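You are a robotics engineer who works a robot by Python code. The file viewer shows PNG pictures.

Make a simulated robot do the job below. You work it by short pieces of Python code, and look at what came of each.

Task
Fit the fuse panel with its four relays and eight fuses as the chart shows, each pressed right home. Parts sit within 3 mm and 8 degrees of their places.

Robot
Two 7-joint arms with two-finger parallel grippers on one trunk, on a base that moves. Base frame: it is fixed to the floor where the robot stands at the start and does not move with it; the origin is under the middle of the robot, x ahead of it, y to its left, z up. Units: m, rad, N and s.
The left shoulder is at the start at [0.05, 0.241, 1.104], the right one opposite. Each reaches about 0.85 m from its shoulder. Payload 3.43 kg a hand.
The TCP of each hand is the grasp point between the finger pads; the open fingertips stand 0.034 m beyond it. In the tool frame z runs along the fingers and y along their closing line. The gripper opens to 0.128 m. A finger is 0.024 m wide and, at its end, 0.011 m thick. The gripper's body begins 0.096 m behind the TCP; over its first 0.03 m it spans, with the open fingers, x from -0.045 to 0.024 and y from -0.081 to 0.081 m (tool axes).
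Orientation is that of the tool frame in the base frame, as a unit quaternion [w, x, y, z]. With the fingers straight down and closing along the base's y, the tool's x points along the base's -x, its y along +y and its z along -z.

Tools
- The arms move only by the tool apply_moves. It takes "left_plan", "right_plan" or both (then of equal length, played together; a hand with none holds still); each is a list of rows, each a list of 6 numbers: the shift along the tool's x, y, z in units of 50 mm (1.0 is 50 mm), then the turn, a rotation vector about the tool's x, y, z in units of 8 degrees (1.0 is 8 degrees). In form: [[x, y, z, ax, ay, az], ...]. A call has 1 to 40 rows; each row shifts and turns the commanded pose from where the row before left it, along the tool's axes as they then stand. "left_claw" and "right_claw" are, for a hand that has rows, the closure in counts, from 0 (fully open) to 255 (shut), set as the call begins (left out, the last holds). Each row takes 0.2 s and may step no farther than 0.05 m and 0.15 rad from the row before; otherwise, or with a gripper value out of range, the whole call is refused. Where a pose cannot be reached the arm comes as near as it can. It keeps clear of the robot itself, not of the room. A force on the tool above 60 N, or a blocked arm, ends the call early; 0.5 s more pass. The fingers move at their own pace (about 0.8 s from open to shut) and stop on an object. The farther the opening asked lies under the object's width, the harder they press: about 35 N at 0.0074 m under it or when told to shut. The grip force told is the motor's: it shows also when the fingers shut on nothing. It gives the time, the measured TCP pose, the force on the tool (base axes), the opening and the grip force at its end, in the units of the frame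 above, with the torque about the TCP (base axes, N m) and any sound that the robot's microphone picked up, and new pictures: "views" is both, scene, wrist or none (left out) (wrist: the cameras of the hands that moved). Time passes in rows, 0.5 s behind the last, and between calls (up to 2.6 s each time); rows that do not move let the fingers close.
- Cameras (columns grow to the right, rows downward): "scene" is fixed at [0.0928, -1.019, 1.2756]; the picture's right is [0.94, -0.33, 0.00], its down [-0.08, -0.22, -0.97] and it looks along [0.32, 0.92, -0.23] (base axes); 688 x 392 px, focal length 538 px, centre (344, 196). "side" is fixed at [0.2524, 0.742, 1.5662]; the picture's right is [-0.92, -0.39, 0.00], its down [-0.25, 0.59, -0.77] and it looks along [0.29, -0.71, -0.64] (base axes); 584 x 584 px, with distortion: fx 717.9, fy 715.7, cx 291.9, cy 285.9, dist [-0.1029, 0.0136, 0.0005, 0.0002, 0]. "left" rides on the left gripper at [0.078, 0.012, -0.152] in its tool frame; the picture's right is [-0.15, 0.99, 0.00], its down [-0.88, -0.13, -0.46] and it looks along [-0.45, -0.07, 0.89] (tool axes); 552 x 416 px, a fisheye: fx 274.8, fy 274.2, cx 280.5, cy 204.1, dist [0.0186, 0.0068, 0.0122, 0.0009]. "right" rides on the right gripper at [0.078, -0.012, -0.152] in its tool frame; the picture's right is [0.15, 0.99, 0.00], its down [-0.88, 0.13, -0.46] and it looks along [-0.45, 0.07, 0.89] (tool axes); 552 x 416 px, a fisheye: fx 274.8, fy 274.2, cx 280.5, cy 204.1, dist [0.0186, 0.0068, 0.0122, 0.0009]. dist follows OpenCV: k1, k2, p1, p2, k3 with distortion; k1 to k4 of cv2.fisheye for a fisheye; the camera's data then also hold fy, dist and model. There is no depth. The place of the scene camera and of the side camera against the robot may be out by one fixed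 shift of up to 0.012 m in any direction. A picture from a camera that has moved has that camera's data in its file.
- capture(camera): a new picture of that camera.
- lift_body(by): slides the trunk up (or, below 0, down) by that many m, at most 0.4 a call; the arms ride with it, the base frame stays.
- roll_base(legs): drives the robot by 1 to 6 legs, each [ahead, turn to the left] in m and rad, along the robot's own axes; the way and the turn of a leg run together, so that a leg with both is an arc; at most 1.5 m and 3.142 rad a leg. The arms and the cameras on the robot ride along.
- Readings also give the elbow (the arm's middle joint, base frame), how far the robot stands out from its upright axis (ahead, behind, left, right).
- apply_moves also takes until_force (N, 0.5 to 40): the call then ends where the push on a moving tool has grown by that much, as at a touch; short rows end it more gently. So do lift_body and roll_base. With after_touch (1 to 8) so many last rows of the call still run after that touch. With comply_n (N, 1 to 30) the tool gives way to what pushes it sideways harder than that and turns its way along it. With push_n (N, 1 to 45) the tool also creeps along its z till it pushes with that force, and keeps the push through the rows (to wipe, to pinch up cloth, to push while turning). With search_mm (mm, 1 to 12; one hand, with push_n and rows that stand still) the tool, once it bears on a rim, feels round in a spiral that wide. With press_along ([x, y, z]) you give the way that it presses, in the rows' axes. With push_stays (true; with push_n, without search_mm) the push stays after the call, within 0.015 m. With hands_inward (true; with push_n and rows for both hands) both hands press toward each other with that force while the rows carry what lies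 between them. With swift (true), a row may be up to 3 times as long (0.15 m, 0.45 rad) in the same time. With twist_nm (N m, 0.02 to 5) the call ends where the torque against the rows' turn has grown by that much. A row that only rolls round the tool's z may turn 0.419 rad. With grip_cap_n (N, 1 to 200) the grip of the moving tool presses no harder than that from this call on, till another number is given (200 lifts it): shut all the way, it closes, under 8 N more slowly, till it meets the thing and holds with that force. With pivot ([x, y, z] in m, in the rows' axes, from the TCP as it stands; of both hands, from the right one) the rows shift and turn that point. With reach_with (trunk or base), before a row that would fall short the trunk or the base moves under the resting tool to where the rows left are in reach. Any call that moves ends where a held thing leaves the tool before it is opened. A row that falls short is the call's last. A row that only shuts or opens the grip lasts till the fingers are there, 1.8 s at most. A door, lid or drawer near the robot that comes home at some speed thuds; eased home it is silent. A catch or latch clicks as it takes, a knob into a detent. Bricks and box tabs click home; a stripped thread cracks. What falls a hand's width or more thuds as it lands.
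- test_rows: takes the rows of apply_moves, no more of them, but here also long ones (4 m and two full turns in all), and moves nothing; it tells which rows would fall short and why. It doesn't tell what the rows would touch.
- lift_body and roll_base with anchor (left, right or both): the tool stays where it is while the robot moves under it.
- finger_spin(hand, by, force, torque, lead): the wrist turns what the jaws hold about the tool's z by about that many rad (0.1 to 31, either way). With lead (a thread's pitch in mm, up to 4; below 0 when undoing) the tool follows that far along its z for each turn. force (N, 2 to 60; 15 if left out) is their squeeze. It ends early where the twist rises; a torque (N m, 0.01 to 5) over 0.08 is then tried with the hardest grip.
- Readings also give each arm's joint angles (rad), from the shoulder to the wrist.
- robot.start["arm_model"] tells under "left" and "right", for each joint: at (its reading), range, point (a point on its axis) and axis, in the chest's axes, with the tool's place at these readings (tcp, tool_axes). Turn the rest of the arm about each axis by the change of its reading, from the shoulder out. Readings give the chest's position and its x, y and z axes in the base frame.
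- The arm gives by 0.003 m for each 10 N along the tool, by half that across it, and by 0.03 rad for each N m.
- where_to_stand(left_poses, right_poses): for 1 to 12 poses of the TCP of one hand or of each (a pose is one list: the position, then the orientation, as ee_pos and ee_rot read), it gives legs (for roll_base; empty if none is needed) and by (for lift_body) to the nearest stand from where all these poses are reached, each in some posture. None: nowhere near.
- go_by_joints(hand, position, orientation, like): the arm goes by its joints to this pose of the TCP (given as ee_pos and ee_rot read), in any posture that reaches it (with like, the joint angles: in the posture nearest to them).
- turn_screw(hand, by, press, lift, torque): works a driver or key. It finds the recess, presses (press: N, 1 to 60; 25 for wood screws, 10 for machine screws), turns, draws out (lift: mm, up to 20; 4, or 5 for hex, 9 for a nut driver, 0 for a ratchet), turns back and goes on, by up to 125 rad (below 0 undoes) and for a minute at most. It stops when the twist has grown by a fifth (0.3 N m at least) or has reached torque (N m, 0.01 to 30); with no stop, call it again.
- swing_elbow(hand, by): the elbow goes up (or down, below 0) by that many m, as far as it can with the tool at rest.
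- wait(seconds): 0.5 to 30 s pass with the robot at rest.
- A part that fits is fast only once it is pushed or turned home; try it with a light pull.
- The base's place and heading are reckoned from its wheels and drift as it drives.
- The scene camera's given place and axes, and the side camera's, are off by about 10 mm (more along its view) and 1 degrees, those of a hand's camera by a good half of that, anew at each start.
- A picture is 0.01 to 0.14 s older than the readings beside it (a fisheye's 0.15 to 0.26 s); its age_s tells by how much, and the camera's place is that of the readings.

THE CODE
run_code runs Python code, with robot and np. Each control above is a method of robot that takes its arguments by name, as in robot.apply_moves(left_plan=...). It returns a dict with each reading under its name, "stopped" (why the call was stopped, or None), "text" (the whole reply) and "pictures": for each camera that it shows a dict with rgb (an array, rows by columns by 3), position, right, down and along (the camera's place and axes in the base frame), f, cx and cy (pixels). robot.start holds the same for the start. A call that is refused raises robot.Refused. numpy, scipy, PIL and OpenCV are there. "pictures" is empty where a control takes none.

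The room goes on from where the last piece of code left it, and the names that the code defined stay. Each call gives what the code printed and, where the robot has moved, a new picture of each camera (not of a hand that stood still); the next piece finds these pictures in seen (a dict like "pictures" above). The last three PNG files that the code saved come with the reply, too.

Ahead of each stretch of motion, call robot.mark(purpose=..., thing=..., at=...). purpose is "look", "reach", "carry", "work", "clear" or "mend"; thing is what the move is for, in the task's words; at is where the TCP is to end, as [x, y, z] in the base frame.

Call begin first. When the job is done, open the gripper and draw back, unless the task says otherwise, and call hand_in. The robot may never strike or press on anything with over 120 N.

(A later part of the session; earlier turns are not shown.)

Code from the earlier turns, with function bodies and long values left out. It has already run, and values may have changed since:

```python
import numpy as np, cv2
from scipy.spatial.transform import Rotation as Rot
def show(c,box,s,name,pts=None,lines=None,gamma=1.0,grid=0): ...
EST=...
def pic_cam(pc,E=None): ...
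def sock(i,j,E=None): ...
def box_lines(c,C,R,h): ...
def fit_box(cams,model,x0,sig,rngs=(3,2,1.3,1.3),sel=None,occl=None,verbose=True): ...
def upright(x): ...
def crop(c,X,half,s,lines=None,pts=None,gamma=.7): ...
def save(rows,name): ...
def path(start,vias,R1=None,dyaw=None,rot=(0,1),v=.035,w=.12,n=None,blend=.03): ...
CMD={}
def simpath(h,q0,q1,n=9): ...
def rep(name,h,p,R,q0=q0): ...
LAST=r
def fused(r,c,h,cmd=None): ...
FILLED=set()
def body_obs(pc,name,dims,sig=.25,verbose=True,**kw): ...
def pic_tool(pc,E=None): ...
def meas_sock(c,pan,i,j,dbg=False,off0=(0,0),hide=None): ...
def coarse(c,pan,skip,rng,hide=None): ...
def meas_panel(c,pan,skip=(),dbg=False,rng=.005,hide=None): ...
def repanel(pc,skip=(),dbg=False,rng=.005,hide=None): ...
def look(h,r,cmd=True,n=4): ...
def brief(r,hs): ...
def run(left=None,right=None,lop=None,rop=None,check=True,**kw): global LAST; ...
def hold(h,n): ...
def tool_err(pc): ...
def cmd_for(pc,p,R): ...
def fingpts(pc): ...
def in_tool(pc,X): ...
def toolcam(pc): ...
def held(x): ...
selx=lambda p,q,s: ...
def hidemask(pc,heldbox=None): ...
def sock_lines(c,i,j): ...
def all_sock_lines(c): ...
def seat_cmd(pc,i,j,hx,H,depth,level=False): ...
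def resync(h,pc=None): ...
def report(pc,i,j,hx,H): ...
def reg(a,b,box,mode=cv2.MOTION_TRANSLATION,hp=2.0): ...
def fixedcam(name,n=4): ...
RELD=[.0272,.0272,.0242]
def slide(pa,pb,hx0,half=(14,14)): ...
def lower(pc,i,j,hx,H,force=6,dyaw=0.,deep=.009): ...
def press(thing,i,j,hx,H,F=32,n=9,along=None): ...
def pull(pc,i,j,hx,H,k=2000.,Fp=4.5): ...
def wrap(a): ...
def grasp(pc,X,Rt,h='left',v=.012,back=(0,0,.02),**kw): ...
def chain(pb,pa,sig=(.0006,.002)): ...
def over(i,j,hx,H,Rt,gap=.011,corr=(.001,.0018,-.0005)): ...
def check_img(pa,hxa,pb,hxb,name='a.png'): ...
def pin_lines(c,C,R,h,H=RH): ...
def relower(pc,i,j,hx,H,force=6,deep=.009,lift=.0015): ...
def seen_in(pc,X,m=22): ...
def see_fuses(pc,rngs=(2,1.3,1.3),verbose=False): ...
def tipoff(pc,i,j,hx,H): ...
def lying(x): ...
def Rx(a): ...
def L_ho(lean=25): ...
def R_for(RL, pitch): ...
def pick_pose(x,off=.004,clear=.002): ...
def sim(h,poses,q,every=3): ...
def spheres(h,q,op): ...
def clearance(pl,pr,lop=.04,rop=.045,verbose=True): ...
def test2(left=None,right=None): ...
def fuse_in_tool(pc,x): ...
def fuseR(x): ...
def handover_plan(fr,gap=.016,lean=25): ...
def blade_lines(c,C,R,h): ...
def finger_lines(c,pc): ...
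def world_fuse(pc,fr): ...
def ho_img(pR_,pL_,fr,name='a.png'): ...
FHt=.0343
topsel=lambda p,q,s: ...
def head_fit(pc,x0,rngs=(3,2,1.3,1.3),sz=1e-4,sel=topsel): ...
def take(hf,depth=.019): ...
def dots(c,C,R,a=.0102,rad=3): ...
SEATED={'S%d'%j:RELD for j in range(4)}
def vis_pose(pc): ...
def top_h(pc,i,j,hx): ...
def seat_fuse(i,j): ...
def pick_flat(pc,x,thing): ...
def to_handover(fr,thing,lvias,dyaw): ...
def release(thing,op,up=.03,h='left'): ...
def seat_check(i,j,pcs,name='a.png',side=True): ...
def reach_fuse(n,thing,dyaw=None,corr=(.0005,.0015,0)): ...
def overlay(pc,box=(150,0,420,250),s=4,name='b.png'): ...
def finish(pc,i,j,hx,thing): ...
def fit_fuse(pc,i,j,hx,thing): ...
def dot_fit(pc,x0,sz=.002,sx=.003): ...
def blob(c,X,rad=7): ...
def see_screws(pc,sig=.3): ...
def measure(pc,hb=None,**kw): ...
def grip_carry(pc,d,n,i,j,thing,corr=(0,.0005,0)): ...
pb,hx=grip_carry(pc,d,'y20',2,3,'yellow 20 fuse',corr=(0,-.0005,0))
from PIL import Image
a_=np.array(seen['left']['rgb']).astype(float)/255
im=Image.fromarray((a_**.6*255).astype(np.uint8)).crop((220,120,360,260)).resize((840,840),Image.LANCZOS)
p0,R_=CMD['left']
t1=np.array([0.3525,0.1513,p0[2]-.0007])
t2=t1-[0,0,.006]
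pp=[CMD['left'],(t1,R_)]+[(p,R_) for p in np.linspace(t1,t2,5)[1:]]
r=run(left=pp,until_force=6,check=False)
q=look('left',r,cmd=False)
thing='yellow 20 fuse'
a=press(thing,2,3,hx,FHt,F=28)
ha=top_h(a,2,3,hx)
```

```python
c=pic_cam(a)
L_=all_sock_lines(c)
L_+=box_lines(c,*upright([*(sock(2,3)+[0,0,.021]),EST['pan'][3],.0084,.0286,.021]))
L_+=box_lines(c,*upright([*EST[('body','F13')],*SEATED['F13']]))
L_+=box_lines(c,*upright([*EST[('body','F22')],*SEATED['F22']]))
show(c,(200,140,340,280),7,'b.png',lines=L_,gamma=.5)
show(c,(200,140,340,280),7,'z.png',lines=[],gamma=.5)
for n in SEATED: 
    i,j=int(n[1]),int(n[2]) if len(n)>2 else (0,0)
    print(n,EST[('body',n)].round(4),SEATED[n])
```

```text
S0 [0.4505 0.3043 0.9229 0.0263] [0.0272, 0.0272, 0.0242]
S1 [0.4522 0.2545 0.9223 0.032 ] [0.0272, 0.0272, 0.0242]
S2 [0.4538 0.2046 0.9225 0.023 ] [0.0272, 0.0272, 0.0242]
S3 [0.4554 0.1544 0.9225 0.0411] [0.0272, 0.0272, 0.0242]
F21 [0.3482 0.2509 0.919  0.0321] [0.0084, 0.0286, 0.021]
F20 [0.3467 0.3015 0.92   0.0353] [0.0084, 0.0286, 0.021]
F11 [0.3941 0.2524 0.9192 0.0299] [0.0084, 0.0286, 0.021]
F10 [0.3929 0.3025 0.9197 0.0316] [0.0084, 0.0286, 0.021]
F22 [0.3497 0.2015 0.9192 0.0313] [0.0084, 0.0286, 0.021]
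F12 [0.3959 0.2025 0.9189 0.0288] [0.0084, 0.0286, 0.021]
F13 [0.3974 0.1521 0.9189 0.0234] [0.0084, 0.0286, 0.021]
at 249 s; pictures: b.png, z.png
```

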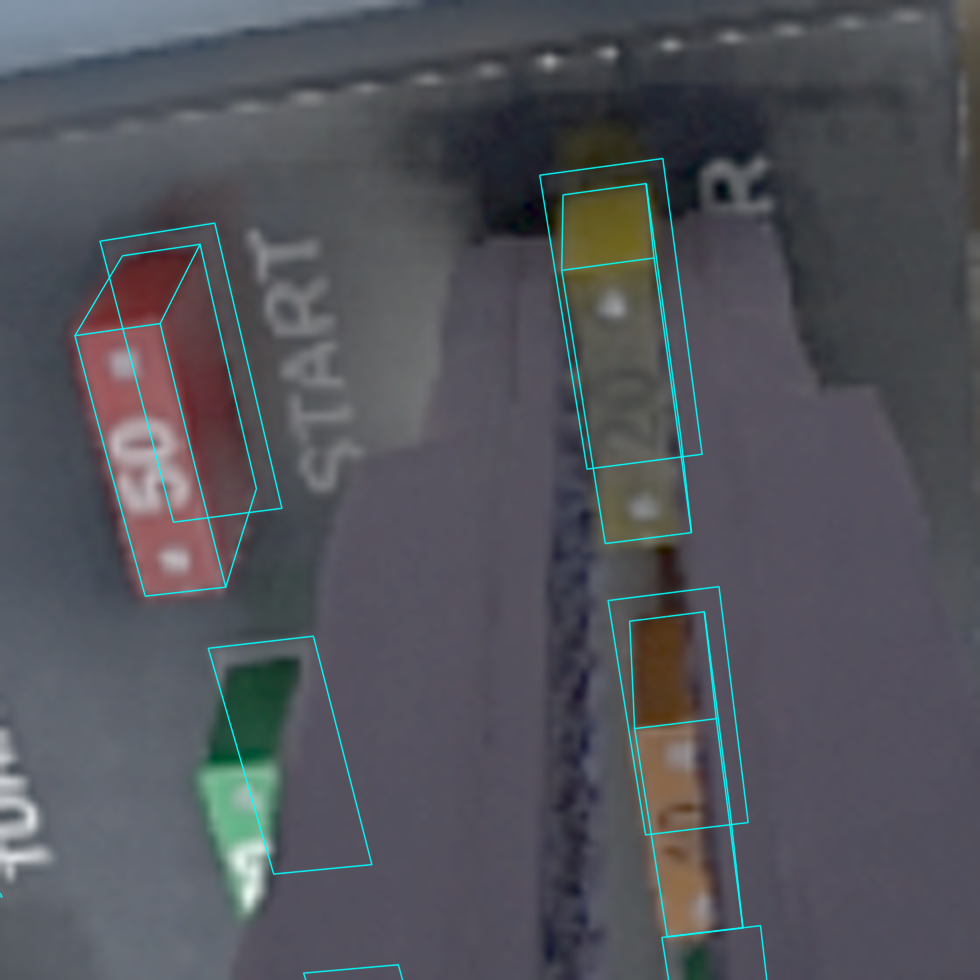

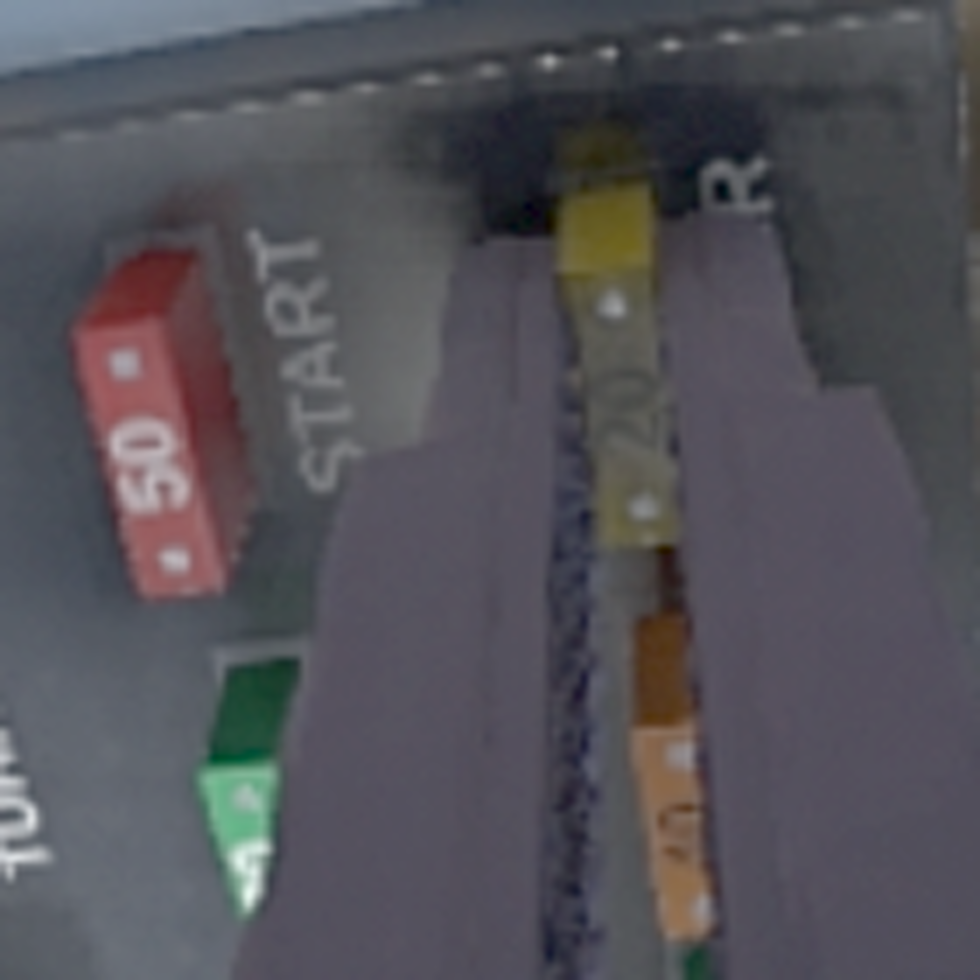

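```python
FILLED.add((2,3)); r=release(thing,.0215); seat_fuse(2,3)
a2=look('left',r,cmd=False); measure(a2)
CMD['left']=((a2['pose'][0]+CMD['left'][0])/2,Rot.from_matrix([a2['pose'][1],CMD['left'][1]]).mean().as_matrix())
save([seat_check(2,3,[a2,a2],side=False)+seat_check(2,2,[a2,a2],side=False)[:1]+seat_check(1,3,[a2,a2],side=False)[:1]],'a.png')
overlay(a2,box=(200,100,380,280),s=5)
show(pic_cam(a2),(220,120,360,260),7,'z.png',lines=[],gamma=.55)
```

```text
left t 250.6 pos [0.3532, 0.1529, 0.9665] F [0.1, -0.2, -0.1] M [0.0, 0.0, 0.02] open 0.0221 grip 0.2 q [ 1.84  0.77 -1.52  2.13 -1.28  1.66 -0.16] chest z 1.1064
  >> None ["left joints allow a turn about the tool's z of: [2.793, -3.665]"]
pic 110 read [ 0.7  1.6  0.7 -0.1  5.7 -0.2] cam [ 0.6  0.9  0.8 -1.7  5.9  2.1] fk [ 0.7  0.5  0.8 -2.6  7.   0.3]
sockets [] ['S2', 'S3', 'F21', 'F22', 'F23'] rms 0.55
(2, 3) top-socket mm [-0.02  0.7  20.97] yaw 0.4
(2, 2) top-socket mm [-0.15 -0.23 22.37] yaw 0.1
(1, 3) top-socket mm [ 0.2  -0.53 21.2 ] yaw -0.3
at 251 s; pictures: scene, left, side, a.png, b.png, z.png
```

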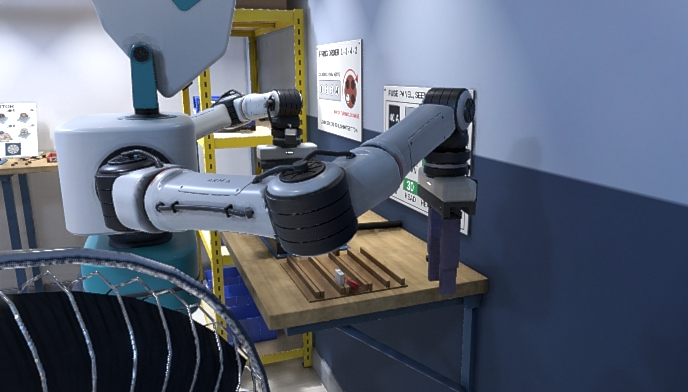

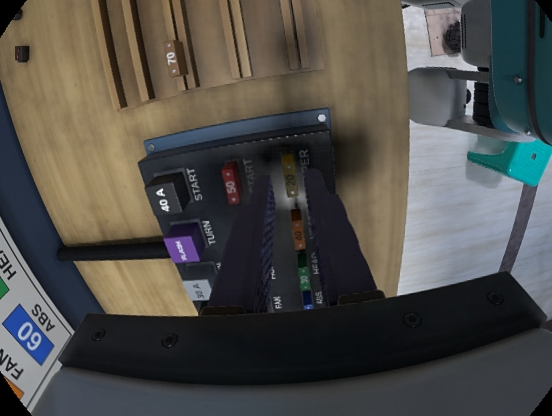

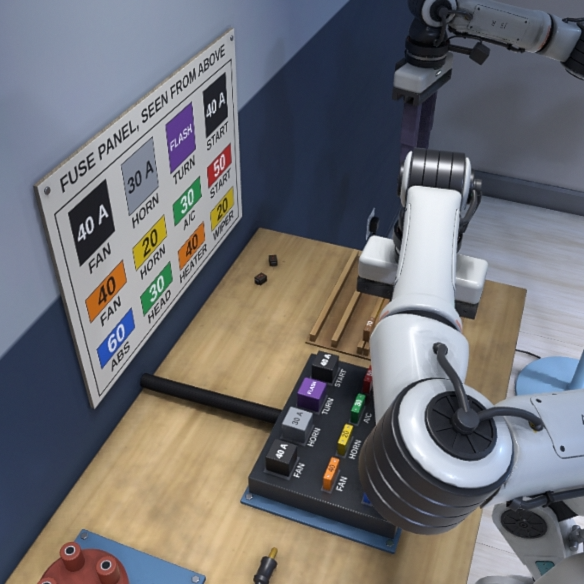

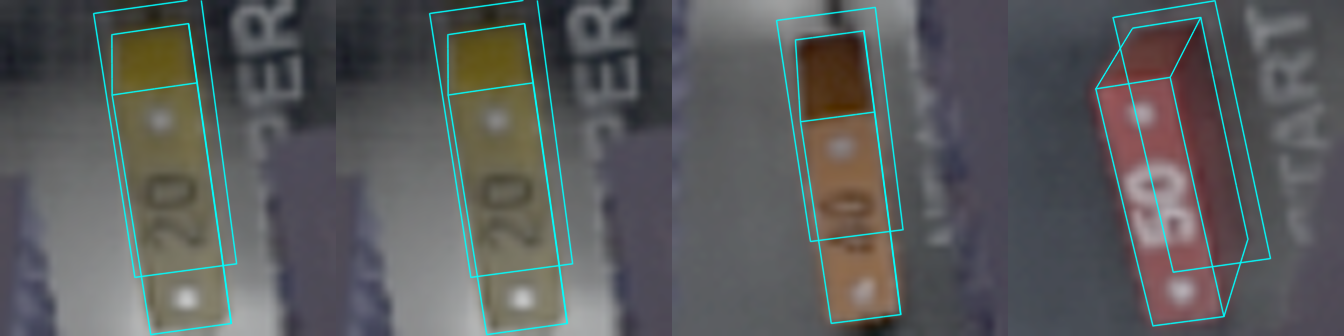

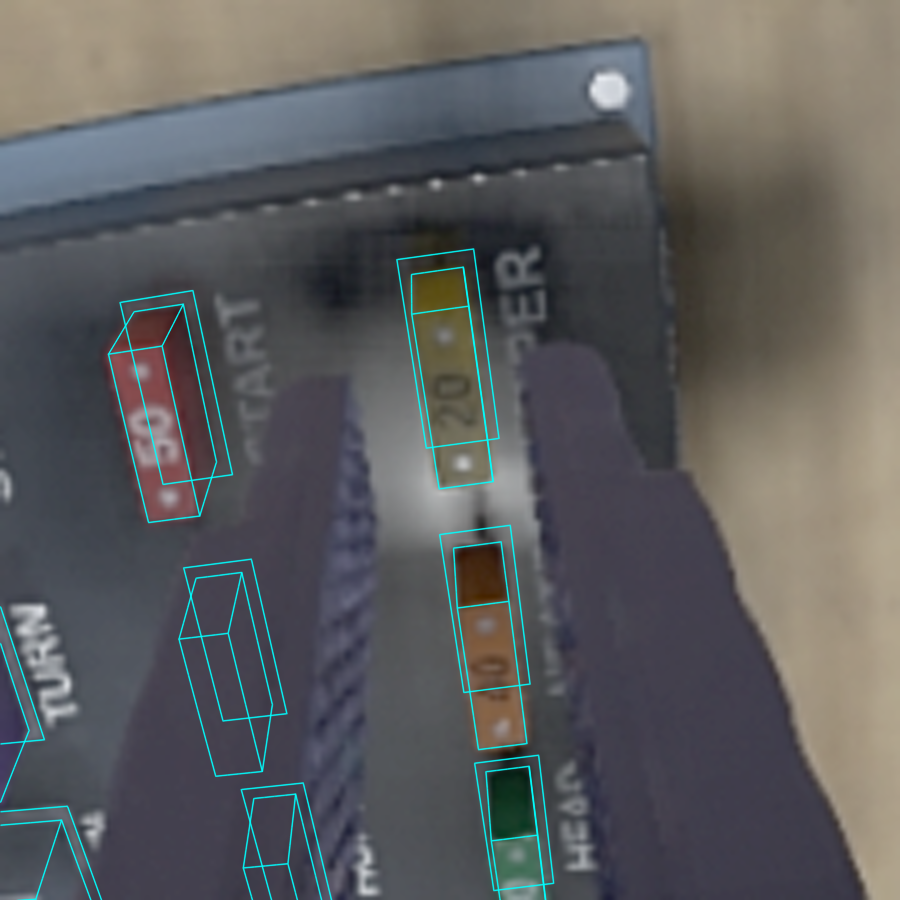

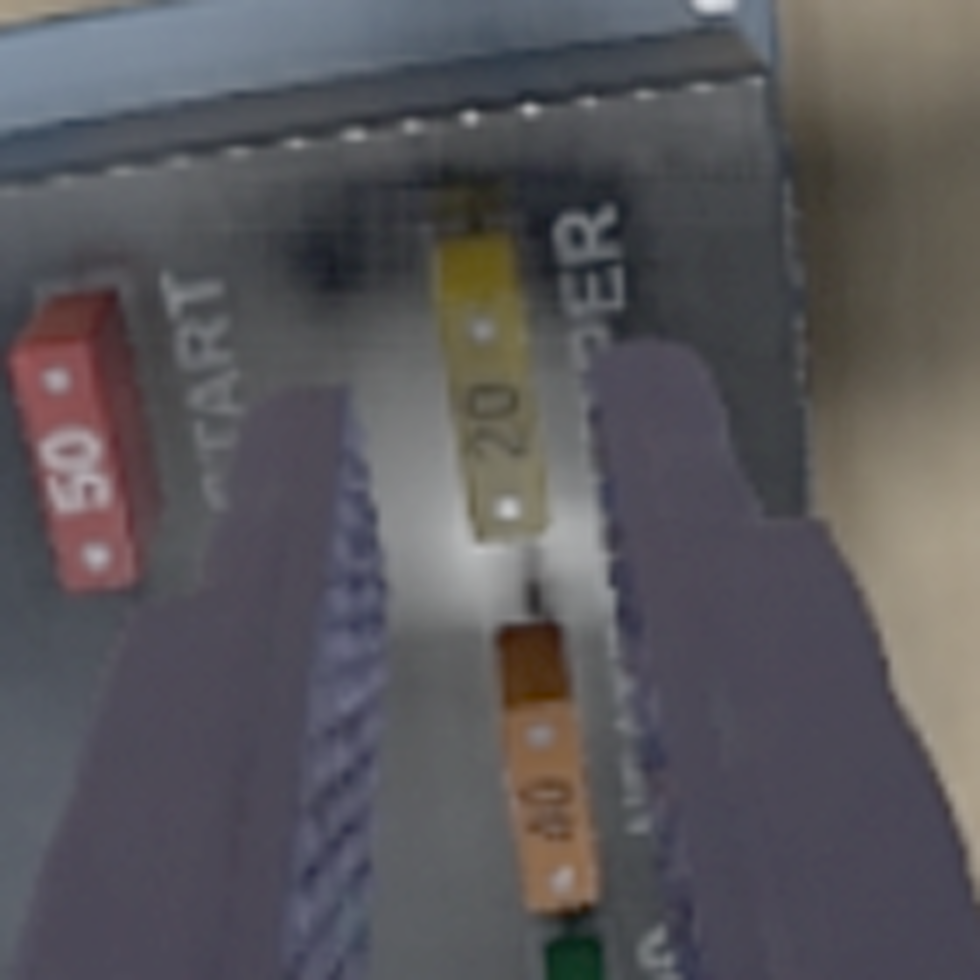

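```python
goal=[0.25,0.11,1.03]
robot.mark(purpose='clear',thing='fuse panel',at=goal)
p0,R_=CMD['left']
pp=path(CMD['left'],[p0+[-.008,-.003,.03],goal],v=.025)
print(len(pp))
r=run(left=pp,lop=.06)
```

```text
9
left t 252.7 pos [0.2507, 0.1095, 1.0293] F [0.5, 0.3, 0.9] M [0.01, 0.01, -0.02] open 0.0598 grip 0.0 q [ 2.03  0.63 -1.36  2.29 -0.97  1.66  0.19] chest z 1.1083
  >> None ["left joints allow a turn about the tool's z of: [3.316, -3.316]"]
at 253 s; pictures: scene, left, side
```

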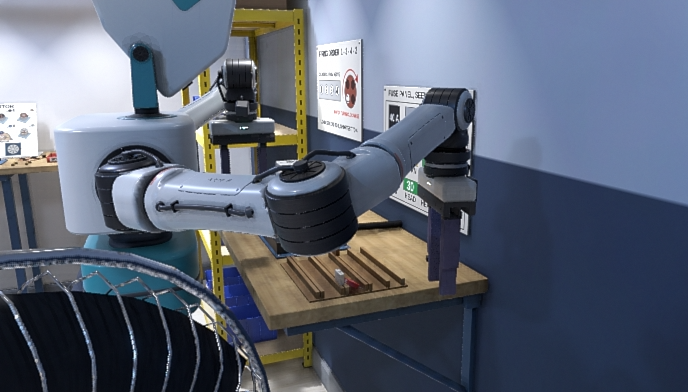

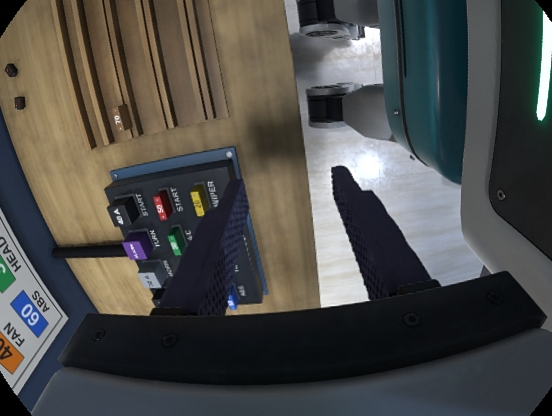

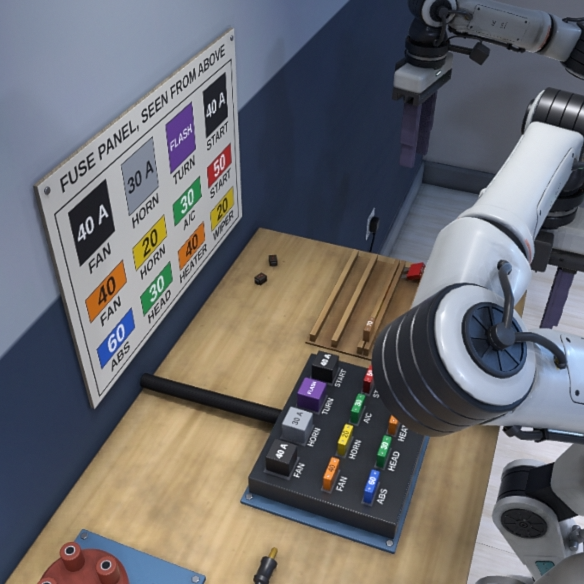

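```python
a3=look('left',LAST,cmd=False); measure(a3)
ims=[]
ims+=seat_check(2,3,[a2,a3],side=False)
ims+=seat_check(1,3,[a2,a3],side=False)
ims2=[]
ims2+=seat_check(2,2,[a2,a],side=False)
save([ims,ims2+ims2],'a.png')
overlay(a3,box=(90,140,280,330),s=5)
cs=fixedcam('side'); L_=[]
for n,dims in SEATED.items(): L_+=box_lines(cs,*upright([*EST[('body',n)],*dims]))
show(cs,(250,340,430,530),5,'z.png',lines=[],gamma=.8)
```

```text
pic 111 read [ 0.7 -0.5 -0.7  0.6  2.6 -0.6] cam [ 1.7  0.4 -0.9 -2.9  1.9  2.1] fk [ 0.1  0.2  0.9 -1.1  2.5 -0.1]
sockets [] ['S2', 'S3', 'F13'] rms 0.2
(2, 3) top-socket mm [-0.02  0.52 20.81] yaw 0.2
(1, 3) top-socket mm [ 0.13 -0.68 21.34] yaw -0.4
(2, 2) top-socket mm [ 0.82  0.04 22.11] yaw -1.5
at 253 s; pictures: a.png, b.png, z.png
```

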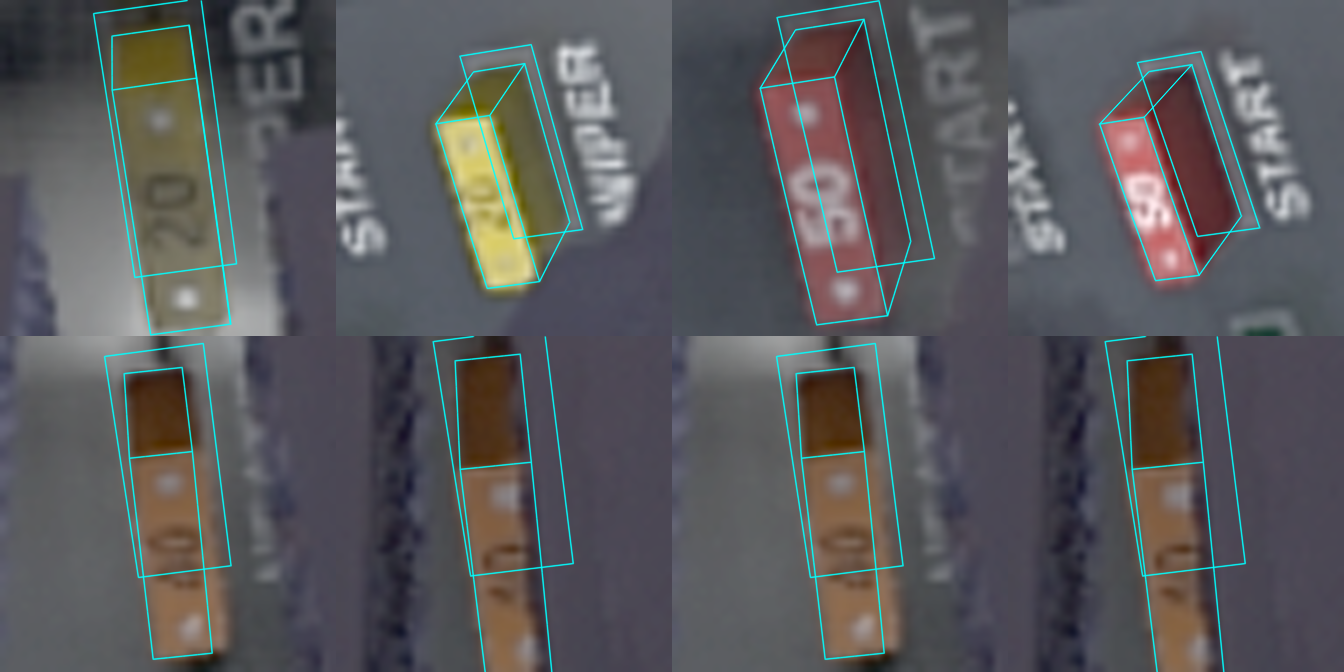

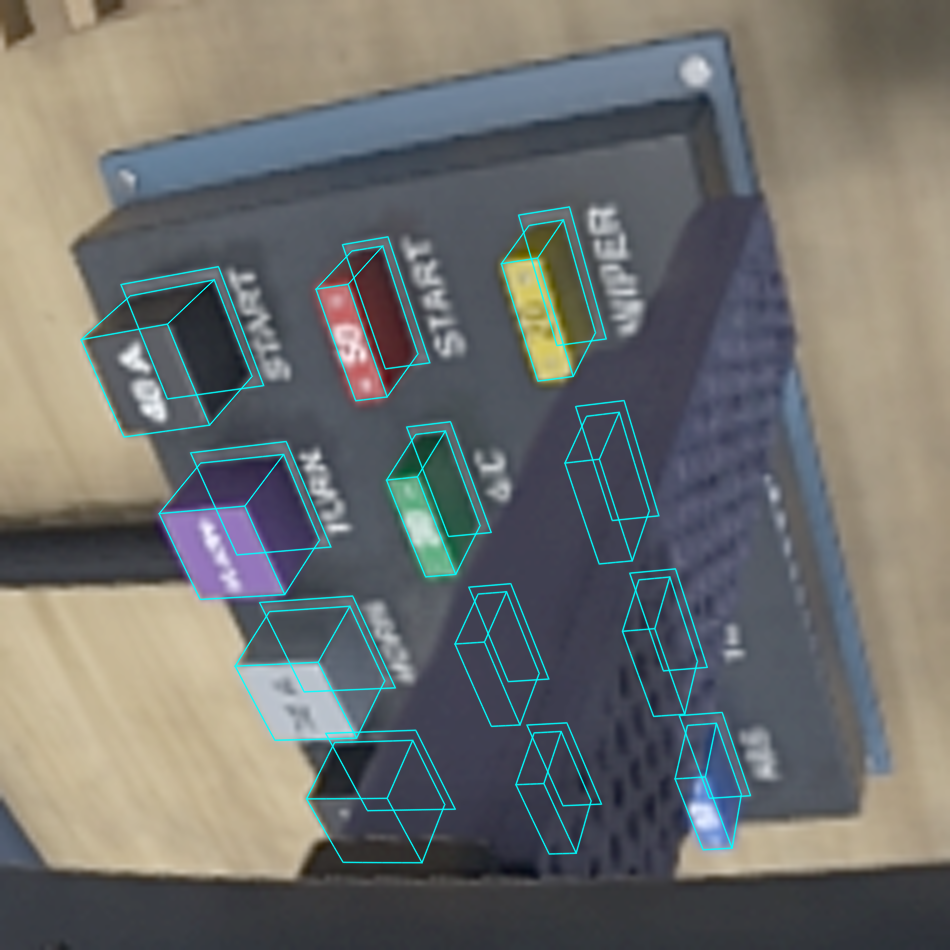

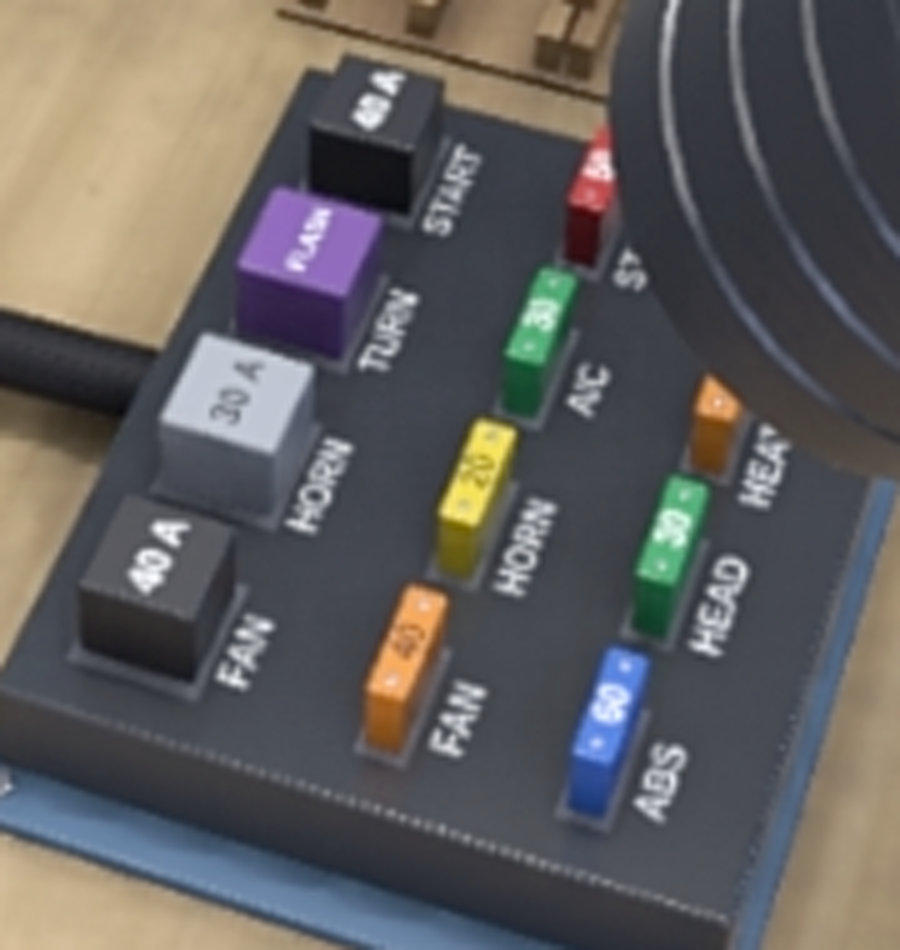

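```python
cs=fixedcam('side')
rows=[]
for (i,j) in [(0,0),(0,1),(0,2),(0,3),(1,0),(1,1),(1,2),(2,0),(2,1)]:
    s=sock(i,j); dims=RELD if i==0 else [.0084,.0286,.021]; H0=.0244 if i==0 else .021
    x=fit_box([cs],upright,[*(s+[0,0,H0]),EST['pan'][3],*dims],[.0003,.0003,.002,.02,.0003,.0003,.002],rngs=(2,1.3,1.3),verbose=False)
    print((i,j),((x[:3]-s)*1e3).round(2),(np.array(x[4:])*1e3).round(1),'yaw',np.degrees(x[3]-EST['pan'][3]).round(1))
    rows.append(crop(cs,s+[0,0,.01],24,7,box_lines(cs,*upright([*(s+[0,0,H0]),EST['pan'][3],*dims]))+sock_lines(cs,i,j),gamma=.7))
save([rows[:3],rows[3:6],rows[6:]],'a.png')
S0=robot.start['pictures']
c1=robot.capture(camera='scene')['pictures']['scene']['rgb']; c2=robot.capture(camera='side')['pictures']['side']['rgb']
Image.fromarray(np.vstack([S0['scene']['rgb'],c1])).resize((1032,1176),Image.LANCZOS).save('b.png')
Image.fromarray(np.hstack([S0['side']['rgb'],c2])).save('z.png')
```

```text
(0, 0) [-0.03 -0.04 24.41] [26.6 27.1 23.6] yaw 0.6
(0, 1) [-0.06  0.01 24.34] [27.7 27.8 28. ] yaw 0.2
(0, 2) [ 0.12  0.07 24.36] [27.4 27.9 27.7] yaw 0.4
(0, 3) [-0.04 -0.01 23.89] [26.8 27.4 24.4] yaw 1.0
(1, 0) [ 0.14  0.04 21.48] [ 8.6 29.  20.1] yaw 0.8
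(1, 1) [ 0.05  0.02 21.37] [ 8.9 28.9 19.7] yaw 1.2
(1, 2) [ 0.11  0.03 21.09] [ 8.4 28.7 20.1] yaw 1.3
(2, 0) [ 0.18  0.03 21.49] [ 8.5 28.9 20.6] yaw 0.9
(2, 1) [ 0.29  0.04 21.19] [ 8.2 28.9 20.1] yaw 1.1
at 253 s; pictures: a.png, b.png, z.png
```

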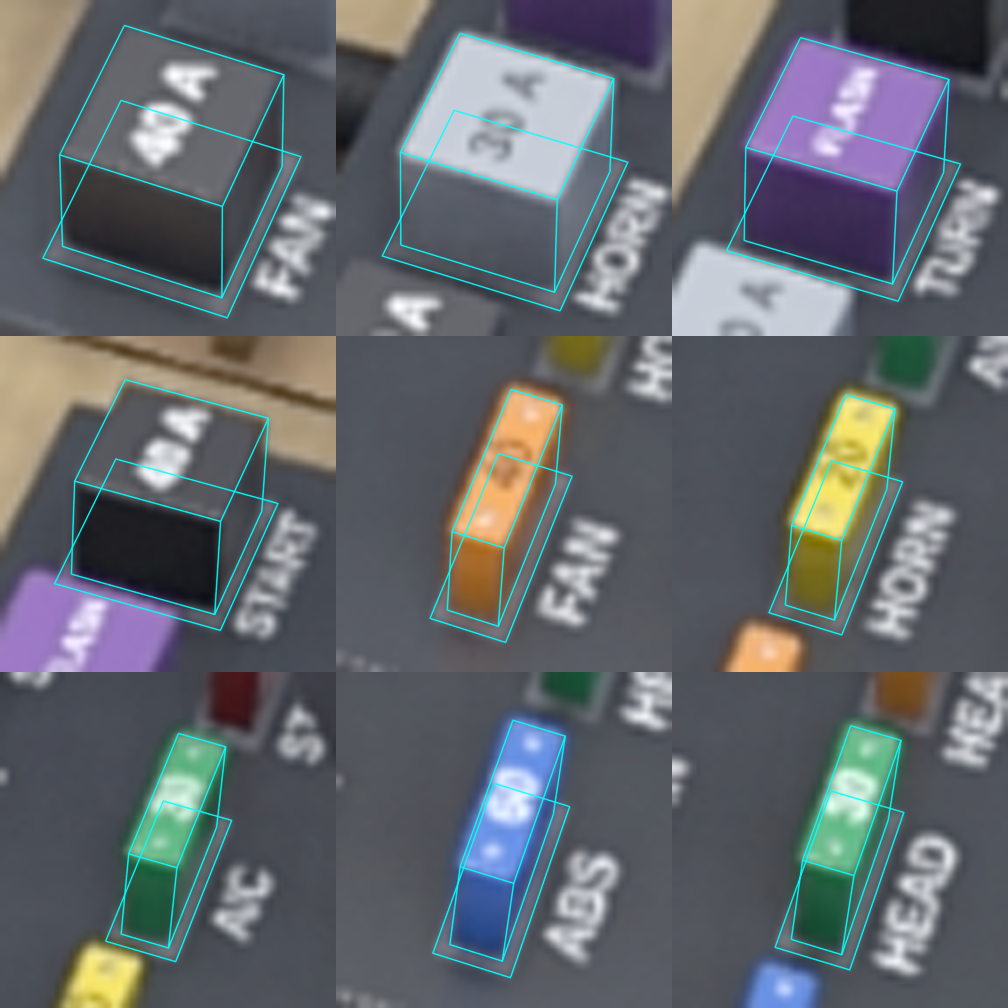

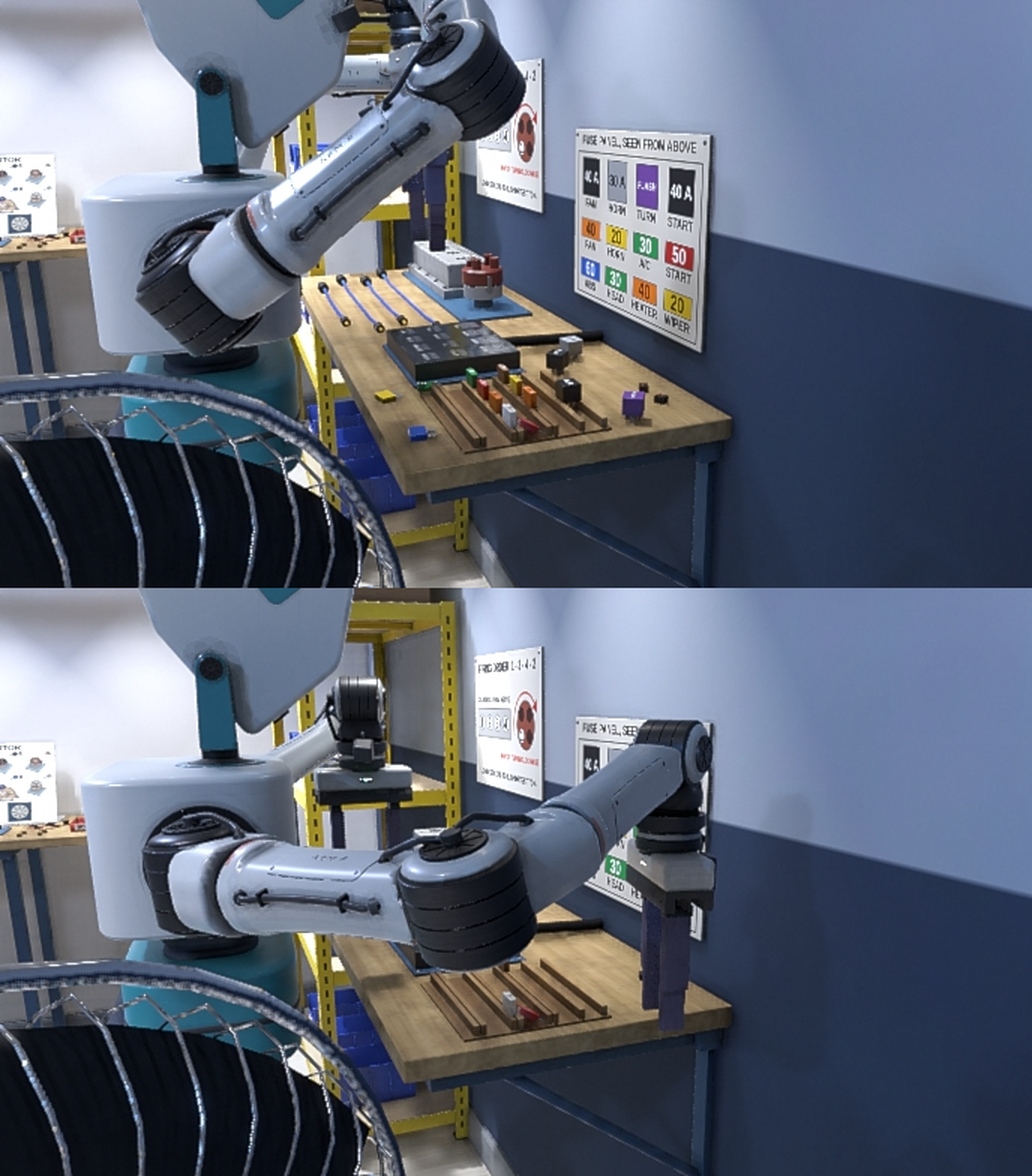

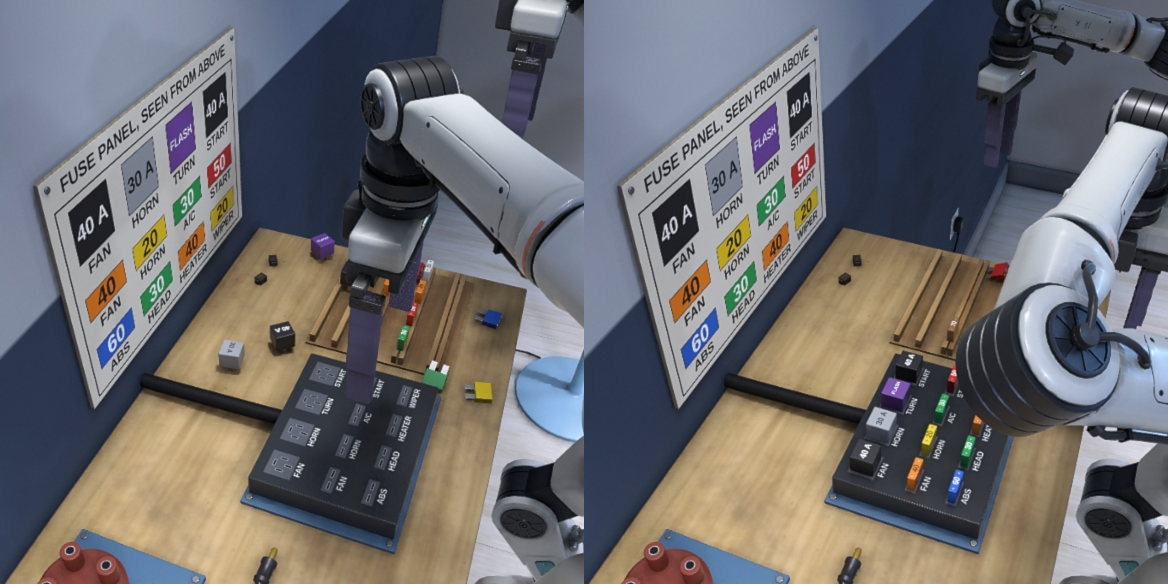

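```python
row=[]
for (i,j) in [(2,1),(2,2),(1,3)]:
    s=sock(i,j)
    row.append(crop(cs,s+[0,.012,.01],16,11,box_lines(cs,*upright([*(s+[0,0,.0212]),EST['pan'][3],.0084,.0286,.021]))+sock_lines(cs,i,j),gamma=.7))
row2=[crop(cs,sock(i,j)+[0,.012,.01],16,11,[],gamma=.7) for (i,j) in [(2,1),(2,2),(1,3)]]
save([row,row2],'a.png')
```

```text
at 253 s; pictures: a.png
```

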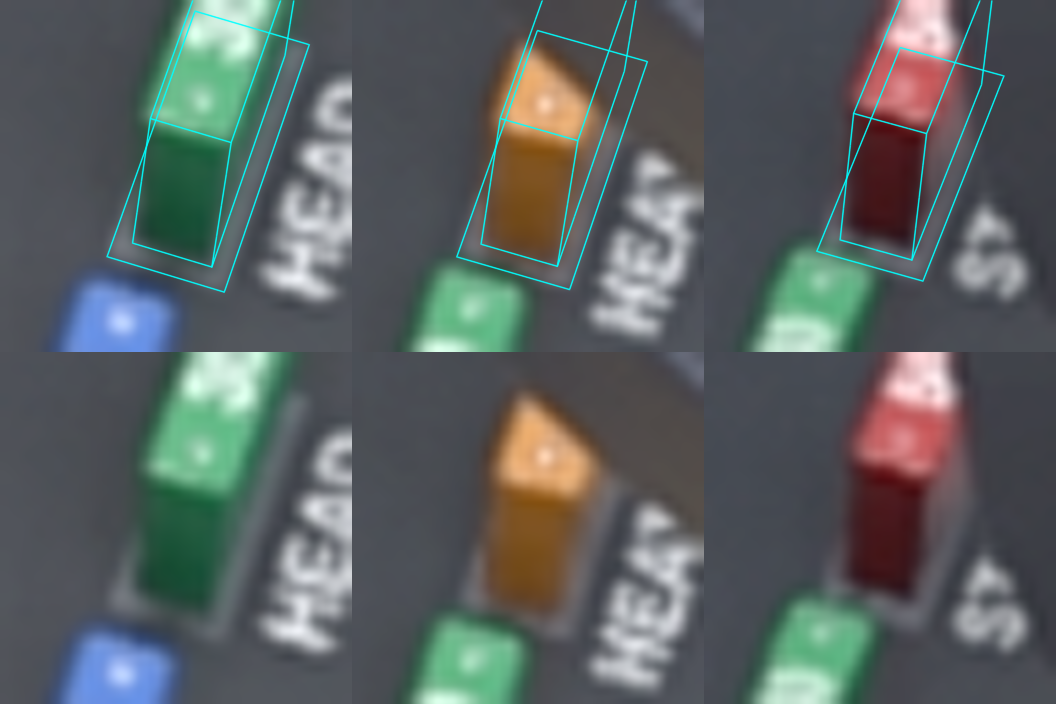

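Request:
hand_in()

```text
Handed in.
```

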